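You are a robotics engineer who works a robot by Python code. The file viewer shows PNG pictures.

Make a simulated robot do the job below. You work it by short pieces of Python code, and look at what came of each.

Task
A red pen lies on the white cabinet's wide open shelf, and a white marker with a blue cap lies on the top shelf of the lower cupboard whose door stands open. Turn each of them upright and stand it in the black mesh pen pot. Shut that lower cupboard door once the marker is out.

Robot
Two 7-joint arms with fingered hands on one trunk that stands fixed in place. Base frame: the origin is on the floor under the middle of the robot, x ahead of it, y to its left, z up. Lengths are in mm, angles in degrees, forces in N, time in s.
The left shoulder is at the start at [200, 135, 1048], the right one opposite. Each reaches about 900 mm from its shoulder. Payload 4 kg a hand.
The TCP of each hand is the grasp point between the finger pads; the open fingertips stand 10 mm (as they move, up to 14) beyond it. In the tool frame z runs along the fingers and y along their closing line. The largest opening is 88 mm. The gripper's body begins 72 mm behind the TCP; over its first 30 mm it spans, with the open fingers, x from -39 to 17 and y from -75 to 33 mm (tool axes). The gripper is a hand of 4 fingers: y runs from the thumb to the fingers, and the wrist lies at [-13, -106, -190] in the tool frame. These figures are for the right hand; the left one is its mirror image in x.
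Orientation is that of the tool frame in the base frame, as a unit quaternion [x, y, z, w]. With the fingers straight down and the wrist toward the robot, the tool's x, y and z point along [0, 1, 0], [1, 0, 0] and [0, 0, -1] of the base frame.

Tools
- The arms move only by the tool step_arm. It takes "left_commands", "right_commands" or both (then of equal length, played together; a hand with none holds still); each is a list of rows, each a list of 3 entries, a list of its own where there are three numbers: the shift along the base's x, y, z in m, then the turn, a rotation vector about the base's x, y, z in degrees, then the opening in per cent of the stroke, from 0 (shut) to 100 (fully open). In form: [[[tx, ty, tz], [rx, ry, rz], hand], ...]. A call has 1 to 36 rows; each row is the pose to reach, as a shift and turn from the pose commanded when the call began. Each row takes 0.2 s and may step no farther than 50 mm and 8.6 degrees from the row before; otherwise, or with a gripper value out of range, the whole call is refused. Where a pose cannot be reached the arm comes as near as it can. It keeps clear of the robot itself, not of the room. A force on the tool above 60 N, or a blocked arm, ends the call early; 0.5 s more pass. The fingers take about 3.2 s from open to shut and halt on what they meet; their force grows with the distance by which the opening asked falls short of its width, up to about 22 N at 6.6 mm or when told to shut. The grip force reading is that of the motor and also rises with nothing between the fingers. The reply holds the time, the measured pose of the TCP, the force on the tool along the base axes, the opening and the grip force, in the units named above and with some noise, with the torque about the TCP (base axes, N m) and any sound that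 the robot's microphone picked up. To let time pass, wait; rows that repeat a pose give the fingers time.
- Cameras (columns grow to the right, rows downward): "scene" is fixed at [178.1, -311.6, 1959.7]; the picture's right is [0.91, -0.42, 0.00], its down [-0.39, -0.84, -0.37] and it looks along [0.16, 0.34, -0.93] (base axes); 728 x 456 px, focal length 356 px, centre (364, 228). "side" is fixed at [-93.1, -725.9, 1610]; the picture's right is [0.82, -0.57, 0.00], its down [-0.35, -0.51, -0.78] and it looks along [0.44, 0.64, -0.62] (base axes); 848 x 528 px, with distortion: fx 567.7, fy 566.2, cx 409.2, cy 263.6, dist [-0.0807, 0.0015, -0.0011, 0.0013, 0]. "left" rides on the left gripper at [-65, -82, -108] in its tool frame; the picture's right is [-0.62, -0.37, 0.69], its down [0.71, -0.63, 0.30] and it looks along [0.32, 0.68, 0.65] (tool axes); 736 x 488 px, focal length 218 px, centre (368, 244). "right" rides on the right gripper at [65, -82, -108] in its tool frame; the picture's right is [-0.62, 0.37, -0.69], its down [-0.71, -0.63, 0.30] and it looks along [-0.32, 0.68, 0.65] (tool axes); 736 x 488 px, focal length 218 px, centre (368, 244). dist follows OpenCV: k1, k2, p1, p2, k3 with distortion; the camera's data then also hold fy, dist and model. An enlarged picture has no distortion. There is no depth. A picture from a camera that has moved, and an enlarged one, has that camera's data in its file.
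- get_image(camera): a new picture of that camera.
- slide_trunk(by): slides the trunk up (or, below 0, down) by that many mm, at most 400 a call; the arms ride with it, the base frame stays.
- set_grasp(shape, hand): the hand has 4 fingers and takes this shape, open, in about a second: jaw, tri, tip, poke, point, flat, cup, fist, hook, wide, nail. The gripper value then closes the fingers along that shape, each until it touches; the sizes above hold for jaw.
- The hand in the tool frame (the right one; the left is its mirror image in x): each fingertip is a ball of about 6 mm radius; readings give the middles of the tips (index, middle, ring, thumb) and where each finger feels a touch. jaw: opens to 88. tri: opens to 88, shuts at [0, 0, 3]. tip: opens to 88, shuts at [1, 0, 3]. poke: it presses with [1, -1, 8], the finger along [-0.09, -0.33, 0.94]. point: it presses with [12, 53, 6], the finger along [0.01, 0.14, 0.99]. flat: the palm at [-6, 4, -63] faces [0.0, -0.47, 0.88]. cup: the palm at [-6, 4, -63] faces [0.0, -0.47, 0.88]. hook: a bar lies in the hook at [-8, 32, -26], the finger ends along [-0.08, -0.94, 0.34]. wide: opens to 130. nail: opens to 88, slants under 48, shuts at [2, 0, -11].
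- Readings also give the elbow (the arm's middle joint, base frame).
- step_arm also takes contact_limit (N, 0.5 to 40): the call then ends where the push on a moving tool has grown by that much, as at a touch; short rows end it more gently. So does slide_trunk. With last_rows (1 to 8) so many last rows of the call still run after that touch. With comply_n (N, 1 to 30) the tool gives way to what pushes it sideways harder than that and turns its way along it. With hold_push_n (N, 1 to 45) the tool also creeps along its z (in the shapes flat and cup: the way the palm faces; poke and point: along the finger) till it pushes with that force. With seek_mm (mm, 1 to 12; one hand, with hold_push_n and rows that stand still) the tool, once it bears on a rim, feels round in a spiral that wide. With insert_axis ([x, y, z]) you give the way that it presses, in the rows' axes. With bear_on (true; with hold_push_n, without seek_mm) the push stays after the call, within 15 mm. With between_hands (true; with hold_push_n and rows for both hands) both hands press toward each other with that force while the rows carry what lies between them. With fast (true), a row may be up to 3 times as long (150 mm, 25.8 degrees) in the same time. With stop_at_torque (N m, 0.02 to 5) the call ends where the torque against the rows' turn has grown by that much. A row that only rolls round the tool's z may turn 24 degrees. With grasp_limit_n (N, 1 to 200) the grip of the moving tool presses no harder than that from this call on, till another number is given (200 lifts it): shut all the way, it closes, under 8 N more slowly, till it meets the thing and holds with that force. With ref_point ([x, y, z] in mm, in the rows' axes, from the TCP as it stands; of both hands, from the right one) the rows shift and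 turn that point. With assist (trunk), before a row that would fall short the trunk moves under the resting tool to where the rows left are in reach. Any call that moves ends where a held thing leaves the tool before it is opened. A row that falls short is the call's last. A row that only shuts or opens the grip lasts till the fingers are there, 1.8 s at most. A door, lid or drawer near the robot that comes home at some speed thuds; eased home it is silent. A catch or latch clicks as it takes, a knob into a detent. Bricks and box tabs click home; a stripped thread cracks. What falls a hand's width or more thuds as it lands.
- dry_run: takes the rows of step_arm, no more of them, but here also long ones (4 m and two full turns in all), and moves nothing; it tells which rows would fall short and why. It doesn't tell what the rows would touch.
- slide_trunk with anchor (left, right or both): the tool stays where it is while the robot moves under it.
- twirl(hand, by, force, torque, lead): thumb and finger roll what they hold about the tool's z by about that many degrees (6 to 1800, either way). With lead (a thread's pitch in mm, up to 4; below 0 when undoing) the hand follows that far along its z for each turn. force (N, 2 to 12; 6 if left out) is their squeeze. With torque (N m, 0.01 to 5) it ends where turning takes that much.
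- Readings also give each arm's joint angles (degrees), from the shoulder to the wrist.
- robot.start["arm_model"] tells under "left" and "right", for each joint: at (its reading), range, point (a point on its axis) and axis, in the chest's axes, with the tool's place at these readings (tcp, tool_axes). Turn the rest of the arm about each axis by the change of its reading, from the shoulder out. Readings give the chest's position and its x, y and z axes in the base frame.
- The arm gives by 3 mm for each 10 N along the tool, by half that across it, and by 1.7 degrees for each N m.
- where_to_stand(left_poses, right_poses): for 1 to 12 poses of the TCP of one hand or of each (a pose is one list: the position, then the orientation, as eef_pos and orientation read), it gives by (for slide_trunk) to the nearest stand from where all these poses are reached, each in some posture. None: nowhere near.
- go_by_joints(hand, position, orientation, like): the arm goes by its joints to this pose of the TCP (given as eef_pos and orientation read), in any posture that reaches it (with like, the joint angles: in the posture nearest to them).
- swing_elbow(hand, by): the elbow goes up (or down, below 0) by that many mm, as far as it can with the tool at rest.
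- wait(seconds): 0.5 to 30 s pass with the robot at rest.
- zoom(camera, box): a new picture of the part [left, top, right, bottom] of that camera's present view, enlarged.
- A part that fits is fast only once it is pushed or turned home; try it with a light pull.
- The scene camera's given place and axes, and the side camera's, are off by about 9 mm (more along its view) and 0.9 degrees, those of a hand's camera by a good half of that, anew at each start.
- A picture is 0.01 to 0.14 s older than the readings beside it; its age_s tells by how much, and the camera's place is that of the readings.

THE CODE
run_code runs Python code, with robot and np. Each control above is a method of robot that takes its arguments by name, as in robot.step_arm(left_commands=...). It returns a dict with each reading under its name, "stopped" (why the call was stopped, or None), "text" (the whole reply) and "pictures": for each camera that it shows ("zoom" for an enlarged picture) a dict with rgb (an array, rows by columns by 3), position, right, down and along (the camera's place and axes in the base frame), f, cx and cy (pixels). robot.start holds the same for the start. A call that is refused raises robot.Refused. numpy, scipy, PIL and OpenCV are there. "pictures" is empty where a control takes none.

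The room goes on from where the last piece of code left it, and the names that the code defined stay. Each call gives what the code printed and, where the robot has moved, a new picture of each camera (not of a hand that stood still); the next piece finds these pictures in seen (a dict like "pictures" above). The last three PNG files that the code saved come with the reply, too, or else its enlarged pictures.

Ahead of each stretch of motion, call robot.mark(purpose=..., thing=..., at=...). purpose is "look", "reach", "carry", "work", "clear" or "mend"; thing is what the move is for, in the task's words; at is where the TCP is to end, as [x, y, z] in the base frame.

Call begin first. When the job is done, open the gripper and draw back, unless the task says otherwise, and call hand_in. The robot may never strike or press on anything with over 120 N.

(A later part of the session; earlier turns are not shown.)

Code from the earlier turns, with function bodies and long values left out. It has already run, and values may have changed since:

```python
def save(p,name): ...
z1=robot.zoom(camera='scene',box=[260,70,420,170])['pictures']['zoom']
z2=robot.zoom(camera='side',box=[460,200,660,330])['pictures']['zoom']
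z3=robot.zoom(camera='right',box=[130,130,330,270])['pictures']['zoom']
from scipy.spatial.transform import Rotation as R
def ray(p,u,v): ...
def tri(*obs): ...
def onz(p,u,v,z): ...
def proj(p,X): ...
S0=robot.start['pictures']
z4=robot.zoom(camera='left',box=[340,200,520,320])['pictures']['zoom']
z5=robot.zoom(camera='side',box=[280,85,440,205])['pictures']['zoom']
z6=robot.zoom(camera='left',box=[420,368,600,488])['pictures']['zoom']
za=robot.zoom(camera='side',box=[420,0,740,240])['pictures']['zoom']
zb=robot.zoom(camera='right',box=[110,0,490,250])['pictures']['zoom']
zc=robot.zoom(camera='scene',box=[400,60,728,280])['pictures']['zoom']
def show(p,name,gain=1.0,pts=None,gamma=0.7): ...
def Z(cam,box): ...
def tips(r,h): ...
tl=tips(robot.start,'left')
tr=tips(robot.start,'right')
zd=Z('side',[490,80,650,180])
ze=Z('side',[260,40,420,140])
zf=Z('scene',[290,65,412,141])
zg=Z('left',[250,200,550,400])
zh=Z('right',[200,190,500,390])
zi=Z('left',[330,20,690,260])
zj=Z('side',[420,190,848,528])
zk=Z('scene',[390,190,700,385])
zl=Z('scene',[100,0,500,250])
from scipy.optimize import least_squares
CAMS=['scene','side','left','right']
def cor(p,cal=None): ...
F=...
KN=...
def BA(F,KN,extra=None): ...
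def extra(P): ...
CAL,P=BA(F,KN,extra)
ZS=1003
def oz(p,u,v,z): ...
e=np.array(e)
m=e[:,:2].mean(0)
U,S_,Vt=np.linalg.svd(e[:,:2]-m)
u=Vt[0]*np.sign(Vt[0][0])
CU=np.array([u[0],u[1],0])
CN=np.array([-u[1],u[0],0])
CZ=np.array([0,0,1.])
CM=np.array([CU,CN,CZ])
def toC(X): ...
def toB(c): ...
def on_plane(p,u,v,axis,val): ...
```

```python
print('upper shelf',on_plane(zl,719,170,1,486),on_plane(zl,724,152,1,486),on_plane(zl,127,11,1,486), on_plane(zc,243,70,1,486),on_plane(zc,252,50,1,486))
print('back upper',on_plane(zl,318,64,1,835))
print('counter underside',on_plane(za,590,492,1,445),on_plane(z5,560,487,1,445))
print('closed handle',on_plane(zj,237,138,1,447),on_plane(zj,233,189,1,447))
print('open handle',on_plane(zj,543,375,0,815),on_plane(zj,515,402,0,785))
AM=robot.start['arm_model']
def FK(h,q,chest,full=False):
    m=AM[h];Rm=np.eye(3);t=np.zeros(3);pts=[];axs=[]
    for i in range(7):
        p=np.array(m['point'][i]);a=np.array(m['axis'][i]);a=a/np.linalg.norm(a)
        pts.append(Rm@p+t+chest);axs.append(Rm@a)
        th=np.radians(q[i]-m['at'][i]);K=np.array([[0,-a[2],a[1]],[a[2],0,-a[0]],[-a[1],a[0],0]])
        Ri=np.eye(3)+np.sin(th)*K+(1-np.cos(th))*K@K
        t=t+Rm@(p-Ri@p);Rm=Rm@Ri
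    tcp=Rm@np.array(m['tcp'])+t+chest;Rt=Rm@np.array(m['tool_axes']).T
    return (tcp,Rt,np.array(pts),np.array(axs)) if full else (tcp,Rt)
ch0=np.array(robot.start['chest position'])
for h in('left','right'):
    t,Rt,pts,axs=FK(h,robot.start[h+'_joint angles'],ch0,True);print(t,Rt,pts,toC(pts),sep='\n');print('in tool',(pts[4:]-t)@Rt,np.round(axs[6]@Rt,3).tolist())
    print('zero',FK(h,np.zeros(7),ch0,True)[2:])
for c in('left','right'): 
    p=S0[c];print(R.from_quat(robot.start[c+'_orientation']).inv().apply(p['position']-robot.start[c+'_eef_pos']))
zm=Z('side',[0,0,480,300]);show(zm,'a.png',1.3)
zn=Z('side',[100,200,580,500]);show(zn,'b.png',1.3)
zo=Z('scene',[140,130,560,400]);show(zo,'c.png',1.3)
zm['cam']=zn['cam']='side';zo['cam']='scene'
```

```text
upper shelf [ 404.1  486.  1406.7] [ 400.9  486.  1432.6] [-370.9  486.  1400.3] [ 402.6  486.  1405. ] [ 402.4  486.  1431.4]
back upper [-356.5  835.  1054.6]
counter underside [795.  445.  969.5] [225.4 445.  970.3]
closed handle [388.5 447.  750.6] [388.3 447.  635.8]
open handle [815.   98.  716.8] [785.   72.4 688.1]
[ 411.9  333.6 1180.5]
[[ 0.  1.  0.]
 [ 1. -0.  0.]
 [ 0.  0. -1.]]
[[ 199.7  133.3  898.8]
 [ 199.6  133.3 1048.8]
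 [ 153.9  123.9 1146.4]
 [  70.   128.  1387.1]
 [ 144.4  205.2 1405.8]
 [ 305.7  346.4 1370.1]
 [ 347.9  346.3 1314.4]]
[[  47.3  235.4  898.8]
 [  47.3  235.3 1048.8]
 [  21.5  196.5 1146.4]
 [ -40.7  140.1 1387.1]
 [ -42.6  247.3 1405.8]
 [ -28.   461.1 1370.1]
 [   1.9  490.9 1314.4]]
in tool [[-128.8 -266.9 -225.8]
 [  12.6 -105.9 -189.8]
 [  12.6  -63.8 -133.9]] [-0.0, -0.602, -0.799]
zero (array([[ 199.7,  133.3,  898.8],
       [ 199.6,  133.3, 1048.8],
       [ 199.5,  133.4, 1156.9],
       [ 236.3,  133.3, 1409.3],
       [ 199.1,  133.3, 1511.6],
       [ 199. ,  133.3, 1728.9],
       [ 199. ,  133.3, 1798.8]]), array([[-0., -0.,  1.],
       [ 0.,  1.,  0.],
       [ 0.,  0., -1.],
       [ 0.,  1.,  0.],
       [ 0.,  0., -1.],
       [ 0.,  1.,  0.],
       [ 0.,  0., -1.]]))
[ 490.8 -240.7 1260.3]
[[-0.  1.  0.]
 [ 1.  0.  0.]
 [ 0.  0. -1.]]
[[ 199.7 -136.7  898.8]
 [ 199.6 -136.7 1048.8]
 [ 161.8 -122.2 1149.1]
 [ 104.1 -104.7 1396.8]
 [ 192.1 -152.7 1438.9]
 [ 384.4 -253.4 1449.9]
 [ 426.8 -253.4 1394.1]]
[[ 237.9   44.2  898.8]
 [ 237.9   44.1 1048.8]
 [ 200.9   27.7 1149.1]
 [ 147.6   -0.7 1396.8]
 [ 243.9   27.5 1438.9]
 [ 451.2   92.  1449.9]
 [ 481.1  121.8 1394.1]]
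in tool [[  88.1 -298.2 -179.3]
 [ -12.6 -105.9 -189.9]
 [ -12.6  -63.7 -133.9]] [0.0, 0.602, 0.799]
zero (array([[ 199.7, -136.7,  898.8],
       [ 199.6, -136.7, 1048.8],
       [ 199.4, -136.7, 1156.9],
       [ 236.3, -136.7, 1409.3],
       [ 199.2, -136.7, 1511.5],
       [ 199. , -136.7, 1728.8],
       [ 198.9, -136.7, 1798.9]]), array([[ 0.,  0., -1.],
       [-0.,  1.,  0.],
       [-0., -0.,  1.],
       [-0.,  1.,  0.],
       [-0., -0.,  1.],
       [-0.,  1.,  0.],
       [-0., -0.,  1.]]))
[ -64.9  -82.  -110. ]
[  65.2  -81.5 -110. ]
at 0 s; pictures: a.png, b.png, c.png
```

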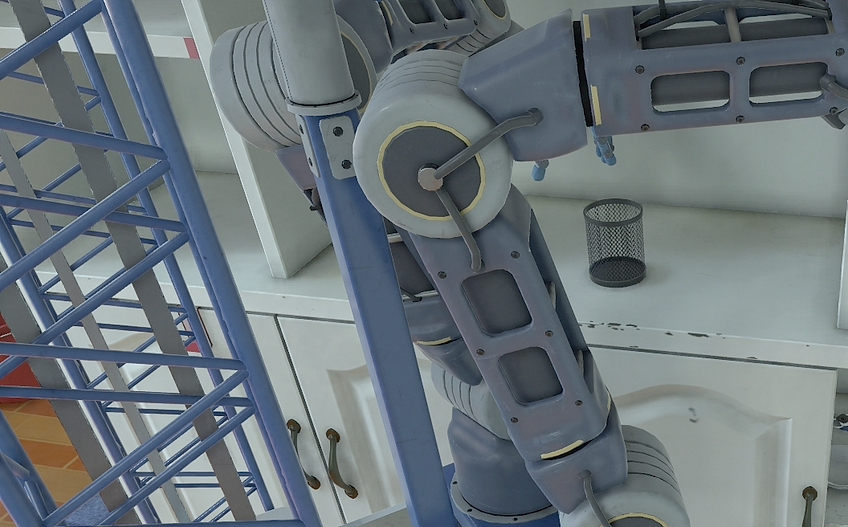

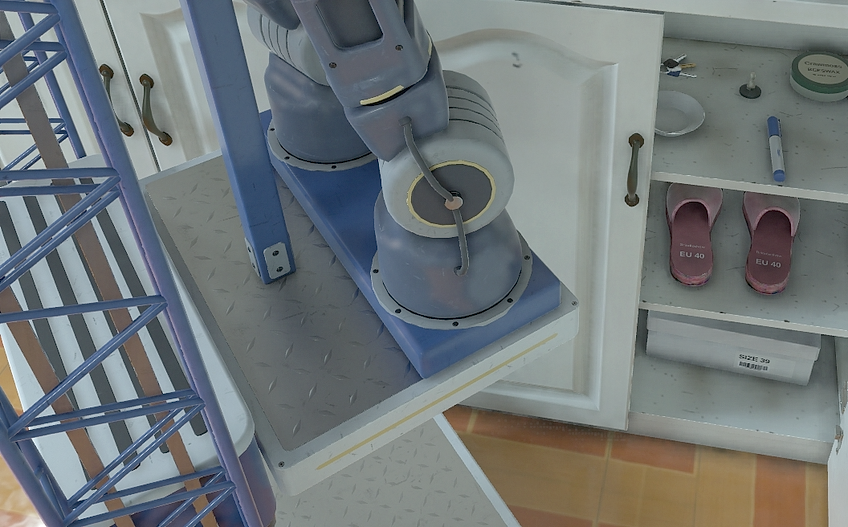

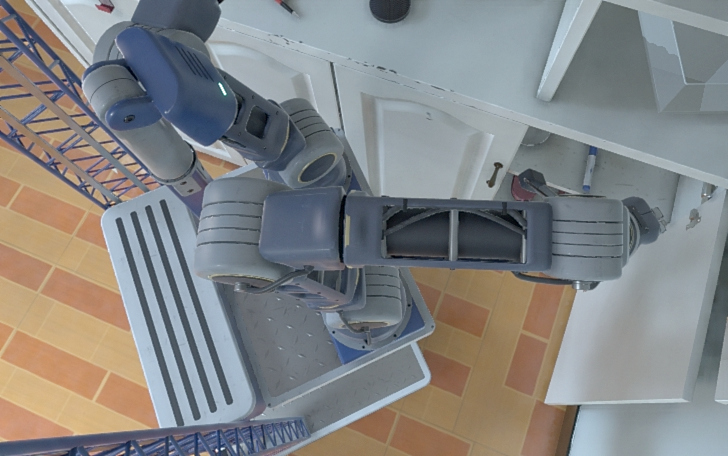

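```python
print('underside at back',on_plane(S0['left'],143,0,1,837),on_plane(S0['left'],0,228,1,837))
BOX={ # cabinet frame
'counter':([-800,445,968],[815,860,1003]),
'upshelf':([-400,486,1400],[410,860,1433]),
'div':([404,484,1003],[433,860,2000]),
'divL':([-400,484,1003],[-370,860,2000]),
'back':([-800,835,0],[815,860,2000]),
'side':([792,465,0],[818,860,2000]),
'upshelfR':([430,486,1297],[795,860,1328]),
'lowL':([-800,446,0],[412,468,968]),
'lowLin':([380,468,0],[405,860,968]),
'handle':([378,412,622],[400,447,765]),
'shelf1':([400,482,648],[795,860,667]),
'door':([764,70,45],[796,450,963]),
'gdoor':([790,78,1003],[815,480,2000]),
'wall':([860,-1500,0],[900,900,2500]),
'pot':([41,542,1003],[125,626,1096]),
}
def sdbox(X,b):
    lo,hi=np.array(b[0]),np.array(b[1]);d=np.maximum(lo-X,X-hi)
    return np.linalg.norm(np.maximum(d,0),axis=-1)+np.minimum(d.max(-1),0)
def spheres(h,q,chest):
    t,Rt,p,a=FK(h,q,chest,True);s=[];m=1 if h=='right' else -1
    for f in np.linspace(0,1,8): s.append((p[1]+(p[3]-p[1])*f,55,'upper'))
    for k in(-20,20): s.append((p[3]+a[3]*k,66,'elbow'))
    for f in np.linspace(0,1,8): s.append((p[4]+(p[5]-p[4])*f,44,'fore'))
    for k in(-12,12): s.append((p[5]+a[5]*k,46,'wrist'))
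    s.append((p[6],42,'j7'))
    for c,r,n in(([65,-82,-110],24,'cam'),([35,-78,-125],15,'cam'),([-10,-35,-95],30,'palm'),([-10,0,-85],28,'palm'),([-10,25,-68],28,'palm'),([0,-40,-50],16,'thumb')):
        s.append((t+Rt@(np.array(c)*[m,1,1]),r,n))
    return s
def clear(h,q,chest,skip=(),top=2):
    s=spheres(h,q,chest);X=toC(np.array([x[0] for x in s]));r=np.array([x[1] for x in s]);out=[]
    for n,b in BOX.items():
        if n in skip: continue
        d=sdbox(X,b)-r;i=d.argmin();out.append((round(d[i]),s[i][2],n))
    return sorted(out)[:top]
def IK(h,pos,Rt,q0,chest,it=60,center=0.0):
    q=np.array(q0,float);rg=np.array(AM[h]['range']);mid=rg.mean(1);half=(rg[:,1]-rg[:,0])/2
    for k in range(it):
        t,Rc,p,a=FK(h,q,chest,True)
        e=np.concatenate([(pos-t)/300,R.from_matrix(Rt@Rc.T).as_rotvec()])
        if np.linalg.norm(e)<1e-4 and k>0: break
        J=np.vstack([np.cross(a,t-p).T/300,a.T])
        w=np.clip(1-np.abs((q-mid)/half)**8,0.02,1);Jp=(w[:,None]*J.T)@np.linalg.inv(J@(w[:,None]*J.T)+1e-4*np.eye(6))
        dq=Jp@e
        if center and k==0: dq+=(np.eye(7)-Jp@J)@(-center*((q-mid)/half)**3)
        dq*=min(1,0.3/np.abs(dq).max())
        q=np.clip(q+np.degrees(dq),rg[:,0]+1,rg[:,1]-1)
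    t,Rc=FK(h,q,chest)
    return q,np.linalg.norm(pos-t)+300*np.linalg.norm(R.from_matrix(Rt@Rc.T).as_rotvec())
from scipy.spatial.transform import Slerp
def frame(x,z):
    z=np.array(z,float);z/=np.linalg.norm(z);x=np.array(x,float);x=x-z*(x@z);x/=np.linalg.norm(x);return np.array([x,np.cross(z,x),z]).T
def cdir(a): return toB([np.cos(np.radians(a)),np.sin(np.radians(a)),0])
def lin(p0,R0,p1,R1,n):
    s=Slerp([0,1],R.from_matrix([R0,R1]));return [(p0+(p1-p0)*f,s(f).as_matrix()) for f in np.linspace(0,1,n+1)[1:]]
def sim(h,path,q,chest,every=3,skip=(),quiet=False):
    worst=(999,)
    for i,(p,Rm) in enumerate(path):
        q,e=IK(h,p,Rm,q,chest);c=clear(h,q,chest,skip);worst=min(worst,c[0])
        if not quiet and(i%every==0 or i==len(path)-1): print(i,toC(p),q.round(),round(e,1),c)
    return q,worst
qL=np.array(robot.start['left_joint angles']);qR=np.array(robot.start['right_joint angles'])
print(clear('left',qL,ch0),clear('right',qR,ch0))
pa=np.array([-0.398,0.917,0]);G=np.array([301,399,1009.])+100*pa;RG=frame(pa,[0,0,-1])
p0,R0=FK('left',qL,ch0)
q1,_=sim('left',lin(p0,R0,G,RG,8),qL,ch0)
for a in(-10,10,30,50,70,90):
    RP=frame([0,0,1],cdir(a));PP=np.array([471,355,1215.])
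    q2,w=sim('left',lin(G,RG,PP,RP,16),q1,ch0,quiet=True)
    q3,w2=sim('left',lin(PP,RP,PP-[0,0,100],RP,5),q2,ch0,quiet=True)
    print(a,round(np.degrees(R.from_matrix(RP@RG.T).magnitude())),q2.round(),w,q3.round(),w2,toC(FK('left',q3,ch0,True)[2][[3,5]]).round().tolist())
zp=Z('scene',[262,105,332,149]);zp['cam']='scene';show(zp,'a.png',1.4)
```

```text
underside at back [ 383.8  837.  1400.2] [  51.1  837.  1400.1]
[(-12, 'wrist', 'upshelf'), (125, 'palm', 'pot')] [(220, 'palm', 'gdoor'), (272, 'palm', 'upshelfR')]
0 [  29.   527.7 1159.1] [ 13. -26. -39. 124.  15.  52. -56.] 0.0 [(7, 'wrist', 'upshelf'), (103, 'palm', 'pot')]
3 [ -52.6  529.5 1094.8] [ 10. -23. -58. 129.  17.  44. -68.] 0.0 [(68, 'wrist', 'upshelf'), (83, 'palm', 'pot')]
6 [-134.2  531.3 1030.4] [ -8. -21. -90. 130.  21.  35. -80.] 0.0 [(61, 'thumb', 'counter'), (100, 'thumb', 'lowL')]
7 [-161.4  531.9 1009. ] [ -16.  -24. -100.  129.   19.   31.  -81.] 0.0 [(40, 'thumb', 'counter'), (79, 'thumb', 'lowL')]
-10 172 [ -78.  -83.  -69.   90.   12.  100. -158.] (18, 'elbow', 'counter') [ -75.  -83.  -82.   96.    7.  100. -171.] (9, 'elbow', 'counter') [[-244.0, 445.0, 1098.0], [-82.0, 719.0, 1143.0]]
10 158 [ -66.  -83.  -67.  102.    9.   81. -159.] (29, 'elbow', 'counter') [ -63.  -83.  -81.  108.    6.   80. -171.] (11, 'thumb', 'pot') [[-281.0, 380.0, 1099.0], [-118.0, 654.0, 1141.0]]
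30 144 [ -55.  -83.  -64.  115.    6.   59. -157.] (48, 'thumb', 'counter') [ -51.  -83.  -79.  122.    5.   58. -171.] (6, 'palm', 'pot') [[-303.0, 311.0, 1099.0], [-131.0, 580.0, 1137.0]]
50 131 [ -46.  -83.  -60.  128.   -1.   36. -148.] (49, 'thumb', 'counter') [ -42.  -83.  -77.  135.    6.   34. -171.] (11, 'palm', 'pot') [[-311.0, 251.0, 1101.0], [-118.0, 507.0, 1131.0]]
70 119 [ -36.  -75.  -57.  140.   -7.   12. -137.] (50, 'thumb', 'counter') [ -36.  -83.  -73.  146.   -7.    6. -155.] (11, 'palm', 'pot') [[-310.0, 216.0, 1103.0], [-94.0, 452.0, 1133.0]]
90 108 [ -22.  -57.  -50.  146.   -7.  -14. -123.] (50, 'thumb', 'counter') [ -27.  -65.  -70.  146.  -17.  -26. -133.] (79, 'palm', 'pot') [[-268.0, 172.0, 1215.0], [-88.0, 435.0, 1175.0]]
at 0 s; pictures: a.png
```

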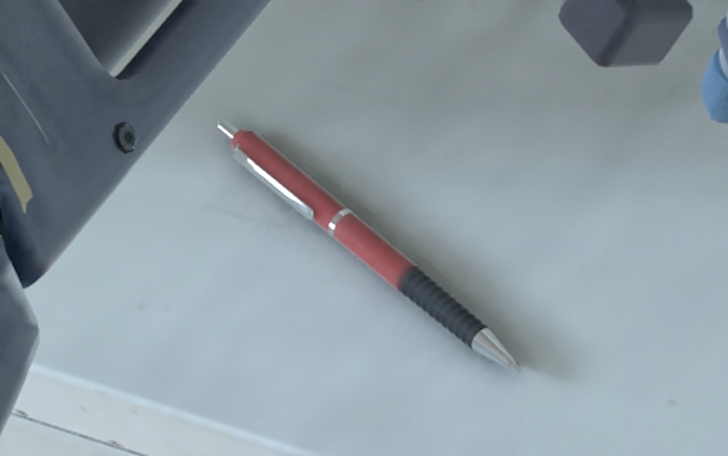

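```python
CMD={h:[np.array(robot.start[h+'_eef_pos']),R.from_quat(robot.start[h+'_orientation']).as_matrix()] for h in('left','right')}
def rows(h,path,g):
    p0,R0=CMD[h];out=[];g=np.broadcast_to(g,len(path))
    for (p,Rm),gi in zip(path,g):
        out.append([((p-p0)/1000).tolist(),np.degrees(R.from_matrix(Rm@R0.T).as_rotvec()).tolist(),float(gi)])
    return out
def tiltY(Rm,t): return Rm@R.from_rotvec([0,np.radians(t),0]).as_matrix()
for a,sgn,t in((30,1,0),(50,1,0),(50,1,15),(30,1,30),(50,1,30),(30,-1,0),(50,-1,0)):
    RP=tiltY(frame([0,0,sgn],cdir(a)),-t*sgn);PP=np.array([471,355,1215.])
    path=lin(*CMD['left'],G,RG,6)+lin(G,RG,PP,RP,18)+lin(PP,RP,PP-[0,0,100],RP,4)
    r=robot.dry_run(left_commands=rows('left',path,30));print(a,sgn,t,RP[:,2],r['text'])
print(r.keys())
```

```text
30 1 0 [ 1.  -0.3  0. ] left hand would fall short: row 15, 16, 17, 18, 19, 20, 21, 22, 23, 24, 25, 26, 27, 28 (row 15: joint 1, 7 at its end (1 is at the shoulder); short by 18.0 mm and 8.0 degrees; another posture of the arm reaches the last pose; with assist the robot looks for a place from which the rows are in reach)
left fingertips at the last pose, as now bent (base frame): [[460.0, 307.0, 1112.0], [461.0, 306.0, 1126.0], [458.0, 307.0, 1140.0], [485.0, 403.0, 1117.0]]
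50 1 0 [1.  0.1 0. ] left hand would fall short: row 17, 18, 19, 20, 21, 22, 23, 24, 25, 26, 27, 28 (row 17: the arm would meet the robot's body; short by 7.0 mm and 3.0 degrees; another posture of the arm reaches the last pose; with assist the robot looks for a place from which the rows are in reach)
left fingertips at the last pose, as now bent (base frame): [[477.0, 307.0, 1112.0], [479.0, 306.0, 1126.0], [476.0, 305.0, 1140.0], [468.0, 405.0, 1117.0]]
50 1 15 [ 1.   0.1 -0.3] left hand would fall short: row 21, 22, 23, 24, 25, 26, 27, 28 (row 21: the arm would meet the robot's body; short by 9.0 mm and 4.0 degrees; another posture of the arm reaches the last pose; with assist the robot looks for a place from which the rows are in reach)
left fingertips at the last pose, as now bent (base frame): [[476.0, 306.0, 1111.0], [481.0, 306.0, 1124.0], [481.0, 306.0, 1139.0], [467.0, 405.0, 1116.0]]
30 1 30 [ 0.8 -0.2 -0.5] every row is in reach
left fingertips at the last pose, as now bent (base frame): [[458.0, 308.0, 1111.0], [465.0, 305.0, 1123.0], [469.0, 304.0, 1136.0], [485.0, 403.0, 1116.0]]
50 1 30 [ 0.9  0.1 -0.5] every row is in reach
left fingertips at the last pose, as now bent (base frame): [[475.0, 306.0, 1111.0], [483.0, 306.0, 1123.0], [487.0, 306.0, 1136.0], [467.0, 405.0, 1116.0]]
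30 -1 0 [ 1.  -0.3  0. ] left hand would fall short: row 22, 23, 24, 25, 26, 27, 28 (row 22: joint 4 at its end (1 is at the shoulder); short by 16.0 mm and 5.0 degrees; the last pose is in reach with the trunk moved by -150.0 mm; with assist the robot looks for a place from which the rows are in reach)
left fingertips at the last pose, as now bent (base frame): [[486.0, 402.0, 1122.0], [487.0, 403.0, 1108.0], [484.0, 404.0, 1094.0], [459.0, 307.0, 1117.0]]
50 -1 0 [1.  0.1 0. ] left hand would fall short: row 18, 19, 20, 21, 22, 23, 24, 25, 26, 27, 28 (row 18: joint 4 at its end (1 is at the shoulder); short by 16.0 mm and 6.0 degrees; the last pose is in reach with the trunk moved by -200.0 mm; with assist the robot looks for a place from which the rows are in reach)
left fingertips at the last pose, as now bent (base frame): [[469.0, 404.0, 1122.0], [470.0, 405.0, 1108.0], [467.0, 405.0, 1094.0], [476.0, 306.0, 1117.0]]
dict_keys(['stopped', 'text', 'left hand would fall short', 'left fingertips at the last pose, as now bent (base frame)', 'pictures'])
at 0 s; pictures: scene, side
```

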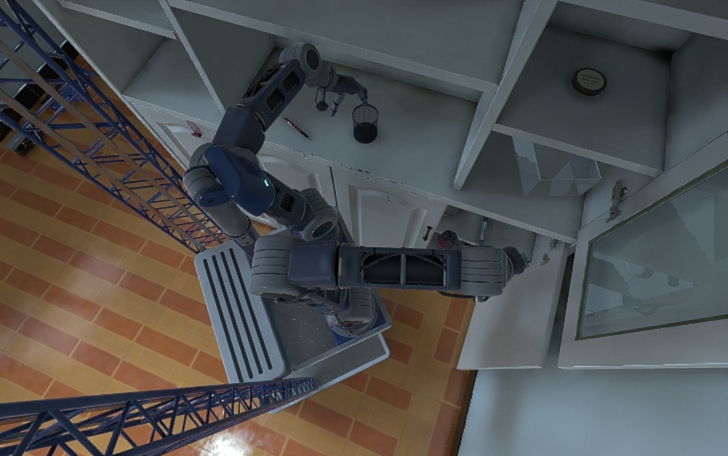

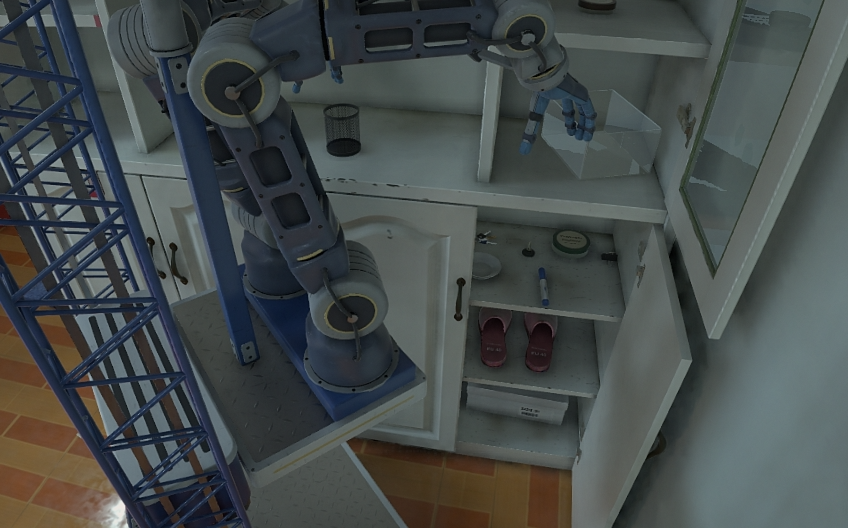

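```python
def dr(h,path,g=30):
    r=robot.dry_run(**{h+'_commands':rows(h,path,g)});t=r['text'].split('\n')[0]
    return t[t.find('(row'):][:95] if 'short' in t else 'OK'
for dz in(0,120,240):
  for a in(10,30,50,70):
    for t in(0,15):
        RP=tiltY(frame([0,0,1],cdir(a)),-t);PP=np.array([471,355,1215.+dz]);Gd=G+[0,0,dz]
        path=lin(*CMD['left'],Gd,RG,6)+lin(Gd,RG,PP,RP,18)+lin(PP,RP,PP-[0,0,100],RP,4)
        print(dz,a,t,dr('left',path))
```

```text
0 10 0 (row 15: joint 1, 7 at its end (1 is at the shoulder); short by 13.0 mm and 6.0 degrees; anothe
0 10 15 OK
0 30 0 (row 15: joint 1, 7 at its end (1 is at the shoulder); short by 18.0 mm and 8.0 degrees; anothe
0 30 15 (row 16: joint 1, 7 at its end (1 is at the shoulder); short by 8.0 mm and 3.0 degrees; another
0 50 0 (row 17: the arm would meet the robot's body; short by 7.0 mm and 3.0 degrees; another posture 
0 50 15 (row 21: the arm would meet the robot's body; short by 9.0 mm and 4.0 degrees; another posture 
0 70 0 (row 18: the arm would meet the robot's body; short by 17.0 mm and 7.0 degrees; the last pose i
0 70 15 (row 22: the arm would meet the robot's body; short by 9.0 mm and 3.0 degrees; another posture 
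120 10 0 OK
120 10 15 OK
120 30 0 OK
120 30 15 OK
120 50 0 (row 22: the arm would meet the robot's body; short by 15.0 mm and 6.0 degrees; another posture
120 50 15 OK
120 70 0 (row 20: the arm would meet the robot's body; short by 9.0 mm and 3.0 degrees; another posture 
120 70 15 (row 28: the arm would meet the robot's body; short by 26.0 mm and 0.0 degrees; another posture
240 10 0 OK
240 10 15 OK
240 30 0 OK
240 30 15 OK
240 50 0 OK
240 50 15 OK
240 70 0 (row 27: the arm would meet the robot's body; short by 11.0 mm and 0.0 degrees; another posture
240 70 15 OK
at 0 s; pictures: scene, side
```

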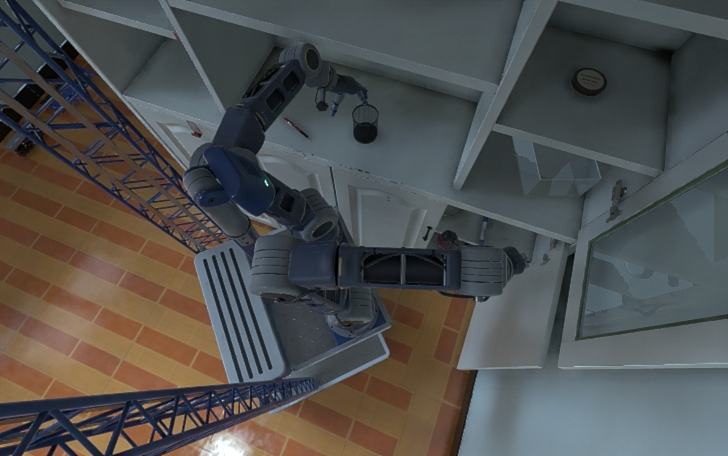

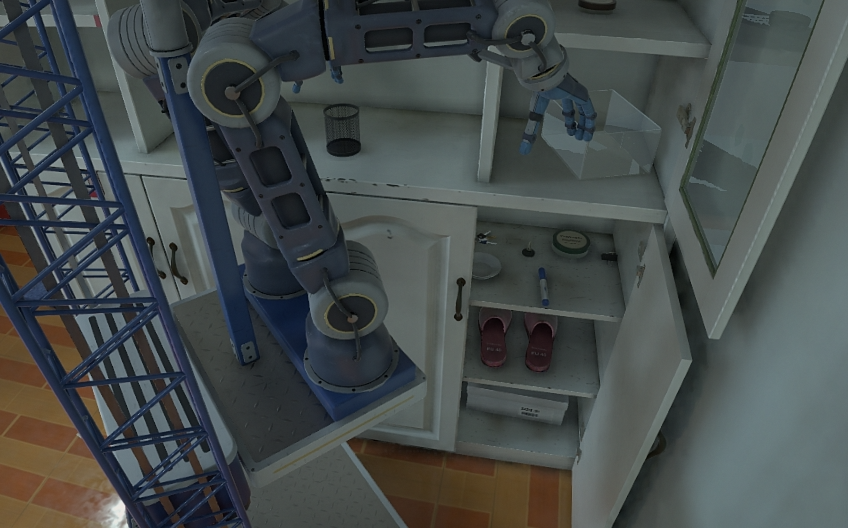

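```python
from scipy.interpolate import PchipInterpolator,CubicSpline
from scipy.spatial.transform import RotationSpline
ST=dict(robot.start)
def upd(r):
    for k,v in r.items():
        if k not in('pictures',): ST[k]=v
    return r
def pose(h): return np.array(ST[h+'_eef_pos'],float),R.from_quat(ST[h+'_orientation']).as_matrix()
def sync(h): CMD[h]=list(pose(h))
def chest(): return np.array(ST['chest position'],float)
def curve(wps,vmax=40,wmax=7,ramp=2.0,nmin=2):
    Pp=np.array([w[0] for w in wps],float);Rs=R.from_matrix([w[1] for w in wps])
    d=np.maximum(np.linalg.norm(np.diff(Pp,axis=0),axis=1)/vmax,np.degrees((Rs[1:]*Rs[:-1].inv()).magnitude())/wmax)+1e-6
    s=np.r_[0,np.cumsum(d)];fp=PchipInterpolator(s,toC(Pp));fr=Slerp(s,Rs)
    ss=np.linspace(0,s[-1],400);pp=fp(ss);rr=fr(ss)
    dd=np.maximum(np.linalg.norm(np.diff(pp,axis=0),axis=1)/vmax,np.degrees((rr[1:]*rr[:-1].inv()).magnitude())/wmax)+1e-9
    L=np.r_[0,np.cumsum(dd)];n=nmin
    while True:
        k=np.arange(n)+0.5;v=np.minimum(1,np.minimum(k,n-k)/ramp)
        if v.sum()>=L[-1]: break
        n+=1
    sk=np.clip(np.interp(np.cumsum(v)/v.sum()*L[-1],L,ss),0,s[-1])
    return [(toB(fp(x)),fr(x).as_matrix()) for x in sk]
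def status(h):
    q=ST[h+'_joint angles']
    print(h,'stopped:',ST['stopped'],'| pos',np.array(ST[h+'_eef_pos']),'cab',toC(ST[h+'_eef_pos']),'F',ST[h+'_contact_force'],'w',ST[h+'_gripper_width'],'gf',ST[h+'_grip_force'])
    print('  q',q,'elbow',toC(ST[h+'_elbow']),'chest',chest(),'clear',clear(h,q,chest(),top=3));print('  tips',ST[h+'_fingertips'])
def run(h,path,g,**kw):
    r=upd(robot.step_arm(**{h+'_commands':rows(h,path,g)},**kw))
    if r['stopped'] or kw.get('hold_push_n') or kw.get('comply_n'): sync(h)
    else: CMD[h]=[path[-1][0].copy(),path[-1][1].copy()]
    status(h);return r
def trunk(by,**kw):
    z0=chest()[2];r=upd(robot.slide_trunk(by=by,**kw));sync('left');sync('right');print('trunk',r['stopped'],chest());return r
H=G-25*CN;H[2]=1176
robot.mark(purpose='reach',thing='red pen',at=G.tolist())
r=upd(robot.set_grasp(shape='tri',hand='left'));print(r['text'])
p0,R0=CMD['left']
mid=p0+(H-p0)*0.25-15*CN-[0,0,6]
path=curve([(p0,R0),(mid,lin(p0,R0,H,RG,4)[0][1]),(H,RG)])
sim('left',path,qL,ch0,every=1)
r=run('left',path,np.linspace(90,36,len(path)))
```

```text
clock: 0.9
left_eef_pos: [412.1, 336.1, 1177.9]
left_orientation: [0.707, 0.707, 0.0, 0.0]
left_contact_force: [0.0, 0.6, 0.0]
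left_wrist_torque: [-0.01, -0.02, 0.02]
left_gripper_width: 86.2
left_grip_force: 0.0
left_shape: tri
left_fingertips: [[-6.9, 48.6, 2.2], [6.7, 50.5, 3.2], [20.7, -6.1, -42.3], [0.1, -49.5, 1.2]]
left_joint angles: [11.7, -25.4, -34.7, 121.1, 14.8, 54.8, -52.9]
left_elbow: [72.7, 129.9, 1389.9]
right_eef_pos: [492.1, -239.8, 1257.0]
right_orientation: [0.707, 0.707, 0.0, -0.001]
right_contact_force: [0.4, -1.0, 0.6]
right_wrist_torque: [0.01, -0.01, 0.04]
right_gripper_width: 87.5
right_grip_force: 0.0
right_shape: jaw
right_fingertips: [[5.8, 48.8, 1.9], [-8.2, 49.9, 3.1], [-23.2, 50.3, -0.6], [0.2, -49.8, 0.5]]
right_joint angles: [21.1, -21.9, -6.9, 109.0, 16.1, 60.4, -32.2]
right_elbow: [105.4, -101.0, 1394.4]
trunk travel left (down, up): [-503.0, 267.0]
chest position: [200.4, -1.6, 1048.4]
chest axes: [[1.0, 0.0, -0.0008], [0.0, 1.0, -0.0001], [0.0008, 0.0001, 1.0]]
0 [  46.7  524.5 1176.2] [ 12. -26. -36. 122.  14.  54. -53.] 0.0 [(-6, 'wrist', 'upshelf'), (120, 'palm', 'pot')]
1 [  22.   512.7 1172.5] [ 15. -28. -37. 123.  13.  55. -53.] 0.0 [(8, 'wrist', 'upshelf'), (117, 'palm', 'pot')]
2 [ -14.2  507.9 1171.1] [ 17. -29. -41. 123.  11.  56. -55.] 0.0 [(16, 'wrist', 'upshelf'), (123, 'palm', 'pot')]
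3 [ -51.   507.4 1171.3] [ 18. -29. -45. 121.  10.  57. -56.] 0.0 [(20, 'wrist', 'upshelf'), (140, 'palm', 'pot')]
4 [ -87.9  507.1 1172. ] [ 18. -28. -51. 118.  10.  57. -58.] 0.0 [(23, 'wrist', 'upshelf'), (160, 'upper', 'counter')]
5 [-124.7  507.  1173.5] [ 17. -26. -57. 115.  10.  58. -60.] 0.0 [(25, 'wrist', 'upshelf'), (147, 'wrist', 'divL')]
6 [-152.2  506.9 1175.3] [ 16. -24. -62. 112.  10.  59. -61.] 0.0 [(26, 'wrist', 'upshelf'), (128, 'wrist', 'divL')]
7 [-161.4  506.9 1176. ] [ 15. -24. -64. 111.  11.  59. -62.] 0.0 [(27, 'wrist', 'upshelf'), (122, 'wrist', 'divL')]
left stopped: None | pos [ 245.1  472.9 1177.8] cab [-160.3  508.  1177.8] F [-0.7, -0.1, 0.5] w 48.4 gf 0.2
  q [15.5, -25.0, -63.0, 111.1, 9.6, 59.4, -60.4] elbow [ -51.1  134.3 1383.1] chest [ 200.3   -1.6 1048.5] clear [(28, 'wrist', 'upshelf'), (124, 'wrist', 'divL'), (160, 'upper', 'counter')]
  tips [[-6.9, 45.2, 2.1], [7.6, 22.8, 3.2], [21.1, -6.6, -47.3], [0.0, -23.7, 3.2]]
at 4 s; pictures: scene, left, side
```

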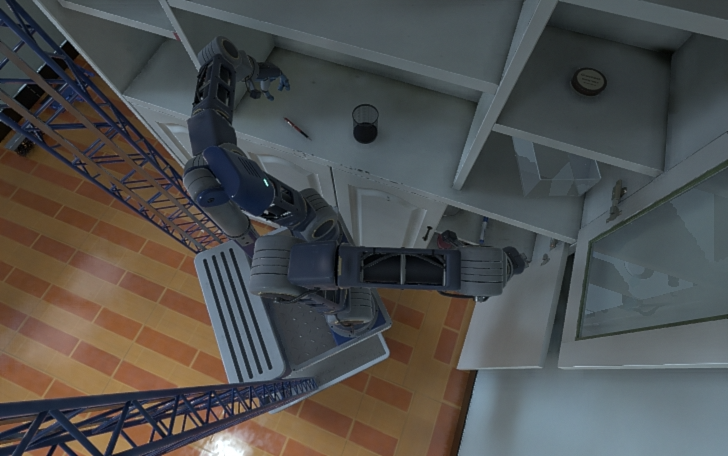

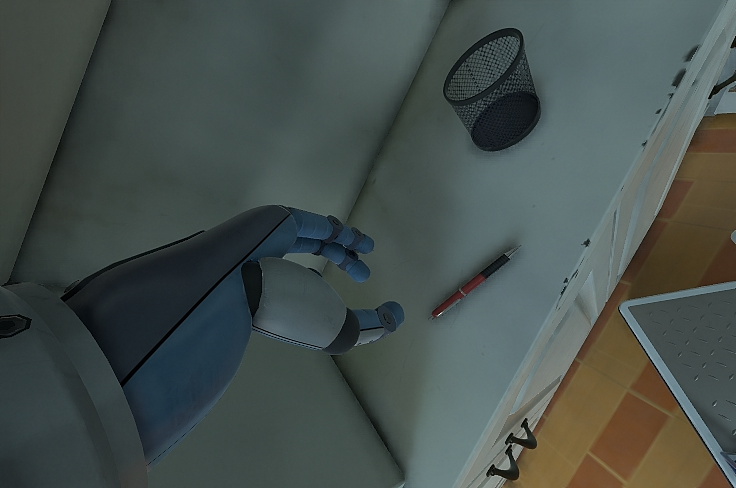

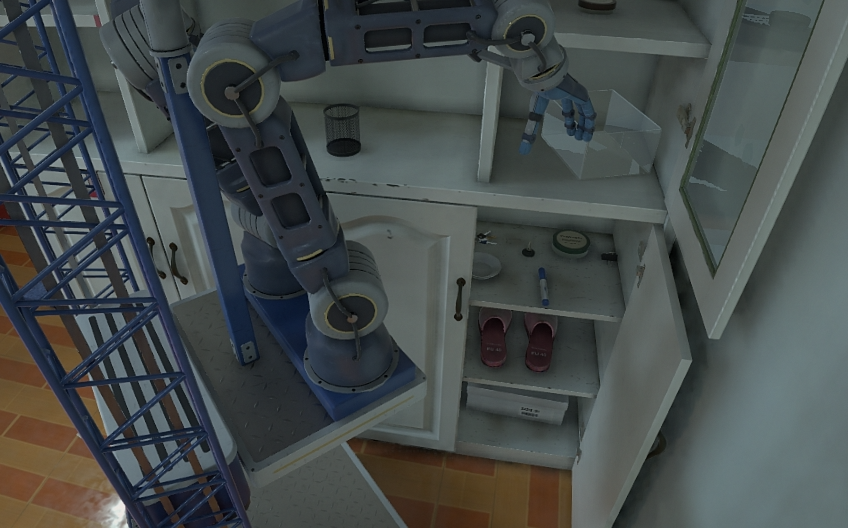

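```python
def Z(cam,box):
    r=robot.zoom(camera=cam,box=box);p=r['pictures']['zoom'];p['cam']=cam;return p
y1=Z('left',[420,220,600,340]);show(y1,'a.png',1.3)
y2=Z('left',[400,20,610,160]);show(y2,'b.png',1.3)
print('platform corner',[toC(oz(dict(seen['left'],cam='left'),619,306,z)) for z in(820,850,880)])
print('platform corner side',tri((cor(zn),578,302),(cor(zo),436,331)))
```

```text
platform corner [array([-73.4, 413. , 820. ]), array([-77.1, 412.9, 850. ]), array([-80.7, 412.8, 880. ])]
platform corner side (array([ 294.9, -228.1,  867.7]), array([1.8, 1.8]))
at 4 s; pictures: a.png, b.png
```

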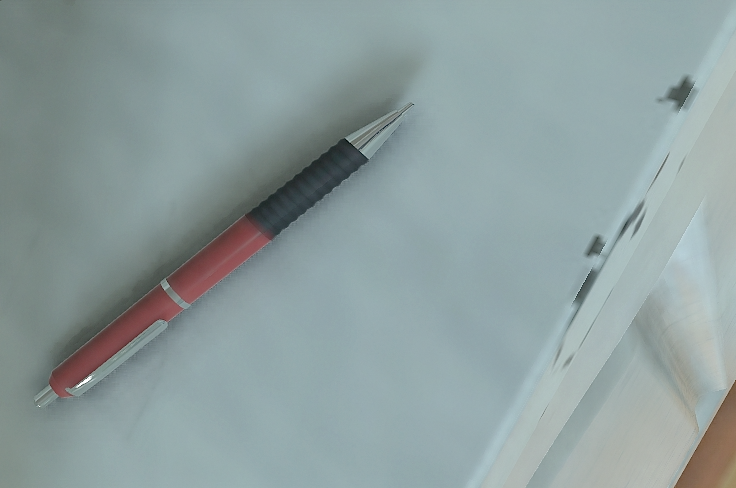

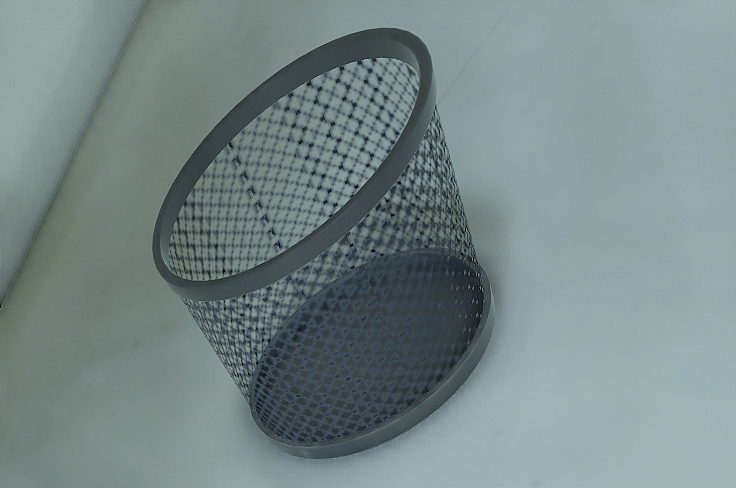

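```python
print(tri((cor(y1),414,104),(cor(z6),346,362)),tri((cor(y1),680,95),(cor(z6),621,377)))
r=trunk(-120);status('left');status('right')
pc=dict(robot.get_image(camera='left')['pictures']['left'],cam='left')
c=proj(pc,G-25*pa);print(c)
y3=Z('left',[c[0]-135,c[1]-90,c[0]+135,c[1]+90]);show(y3,'a.png',1.3,tips(ST,'left'))
tl3=tips(ST,'left')
```

```text
(array([ 300.4,  401.8, 1003.6]), array([0.2, 0.2])) (array([282.4, 353.9, 998.9]), array([0.3, 0.3]))
trunk None [200.5   1.  928.2]
left stopped: None | pos [ 244.3  470.2 1058.6] cab [-158.9  505.5 1058.6] F [0.2, -0.4, -1.1] w 31.6 gf 0.1
  q [16.3, -24.6, -62.6, 111.3, 10.2, 59.4, -61.0] elbow [ -48.6  135.1 1263.1] chest [200.5   1.  928.2] clear [(90, 'thumb', 'counter'), (114, 'wrist', 'upshelf'), (123, 'wrist', 'divL')]
  tips [[-8.0, 22.2, 2.9], [6.9, 21.7, 2.6], [21.1, -6.6, -47.3], [-0.2, -22.0, 2.5]]
right stopped: None | pos [ 492.1 -239.9 1139.6] cab [ 517.9  177.5 1139.6] F [0.6, -0.4, -0.8] w 87.5 gf 0.1
  q [21.0, -21.8, -6.9, 108.9, 16.1, 60.5, -32.1] elbow [ 147.9    1.  1275.8] chest [200.5   1.  928.2] clear [(221, 'palm', 'gdoor'), (282, 'palm', 'upshelfR'), (286, 'palm', 'div')]
  tips [[5.8, 48.8, 1.9], [-8.2, 49.9, 3.1], [-23.2, 50.3, -0.6], [0.2, -49.8, 0.5]]
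[410.6 263.7]
at 6 s; pictures: scene, right, left, side, a.png
```

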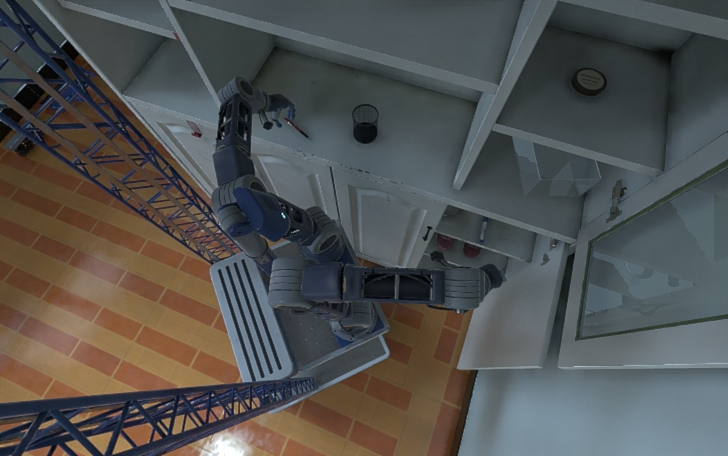

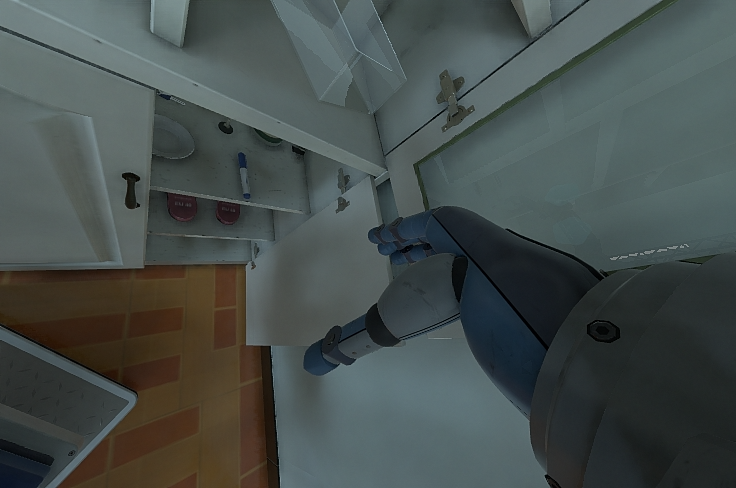

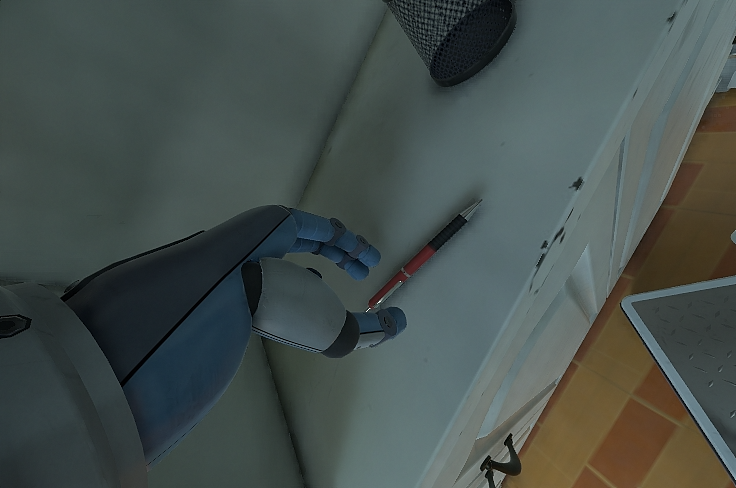

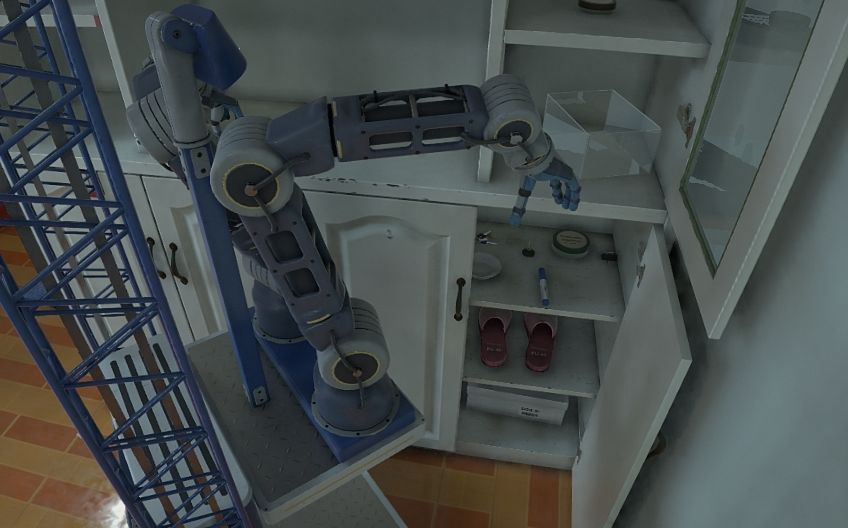

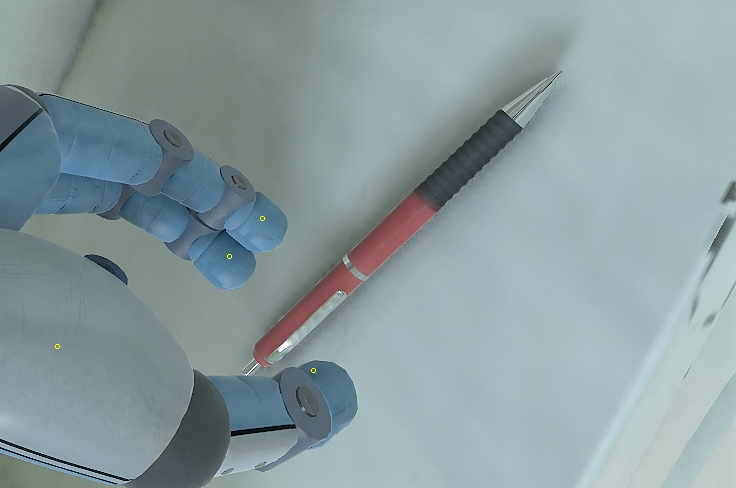

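```python
F['pentip']+=[(y1,414,104),(y3,562,70),(zp,520,371)]
F['chip']+=[(y1,680,95),(pc,577.5,183.5)]
F['penring']=[(y1,176,294),(y3,356,267),(zp,339,220)]
F['penbtn']=[(y1,37,403),(y3,245,374),(zp,219,124)]
F['pencone']=[(y1,357,148),(y3,512,118),(zp,479,336),(z6,307,434)]
F['potT']=[(z1,479,202),(z4,229,288),(z5,344,113),(zf,450,295)]
F.pop('shelfR');F.pop('shelf2R')
KN+=[(tl3[0],y3,260,222),(tl3[1],y3,227,261)]
def extra(P):
    z=P['divL'][2]
    return [(P[n][2]-z)/1.5 for n in('divR','boxBF','boxBL')]+[(P['chip'][2]-z+1)/1.5]+[(P[n][2]-z-5.5)/1.0 for n in('pentip','penring','penbtn','pencone')]+[(P['doorTFi'][2]-P['doorTHi'][2])/1.5,(P['doorTFi'][2]-P['cdoorTR'][2])/2]+list((P['doorTFi']-P['doorBFi'])[:2]/2)+list((P['cdoorTR']-P['cdoorBR'])[:2]/2)
CAL,P=BA(F,KN,extra)
for c in CAL: print(c,np.round(CAL[c],2).tolist())
for n in('divL','chip','pentip','pencone','penring','penbtn','potT','mtail','mcap'): print(n,P[n],toC(P[n]))
```

```text
divR scene [0.7 2.6]
potT scene [-0.8  3.5]
potT side [-0.8  4.3]
potT scene [-1.3  3.7]
known scene [ 1.7 -2.1]
scene [-9.63, -3.54, -24.65, 0.17, -0.43, -0.39]
side [3.39, -4.76, -8.57, 0.04, 0.21, 0.12]
left [-1.3, -2.9, 8.09, -0.94, 0.54, -0.02]
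right [1.01, 0.66, 0.56, -0.26, -0.13, -0.0]
divL [ 630.8   57.  1001.8] [ 406.5  485.7 1001.8]
chip [ 281.5  352.4 1001.6] [ -49.4  448.3 1001.6]
pentip [ 299.2  400.2 1006.1] [ -70.7  494.6 1006.1]
pencone [ 292.   416.8 1007.2] [ -87.5  501.4 1007.2]
penring [ 267.3  476.5 1007. ] [-147.1  526.1 1007. ]
penbtn [ 245.6  530.3 1006.3] [-200.5  549.  1006.3]
potT [ 470.3  355.  1092.6] [  82.5  583.5 1092.6]
mtail [775.8 -72.4 668.5] [600.5 496.4 668.5]
mcap [858.1  27.2 674.2] [588.5 625.1 674.2]
at 6 s; pictures: none, as the robot has not moved
```

```python
pa=P['penbtn']-P['pentip'];pa[2]=0;pa/=np.linalg.norm(pa)
G=P['pentip']+103*pa;G[2]=1011;RG=frame(pa,[0,0,-1])
robot.mark(purpose='reach',thing='red pen',at=G.tolist())
path=curve([tuple(CMD['left']),(G+[0,0,24]-3*CN,RG),(G+[0,0,8],RG)],vmax=16)
r=run('left',path,31)
y4=Z('left',[280,170,490,350]);show(y4,'a.png',1.3);print(ST['left_orientation'],R.from_matrix(RG).as_quat().round(3).tolist())
print((tips(ST,'left')-G)@RG)
```

```text
left stopped: None | pos [ 260.3  495.8 1019.1] cab [-165.7  534.9 1019.1] F [0.1, 0.4, -0.2] w 29.5 gf 0.0
  q [4.2, -21.4, -75.6, 113.1, 13.1, 53.5, -65.9] elbow [ -64.6  168.3 1265.4] chest [200.5   1.  928.2] clear [(51, 'thumb', 'counter'), (91, 'thumb', 'lowL'), (104, 'wrist', 'divL')]
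  tips [[-6.4, 18.2, 3.0], [7.2, 19.9, 3.1], [21.1, -6.6, -47.3], [-0.1, -19.8, 2.0]]
[0.555, 0.832, -0.003, -0.001] [0.556, 0.831, 0.0, 0.0]
[[ -6.1  18.7  -5. ]
 [  7.5  20.3  -4.9]
 [ 21.3  -5.9 -55.4]
 [  0.  -19.4  -6.2]]
at 8 s; pictures: scene, left, side, a.png
```

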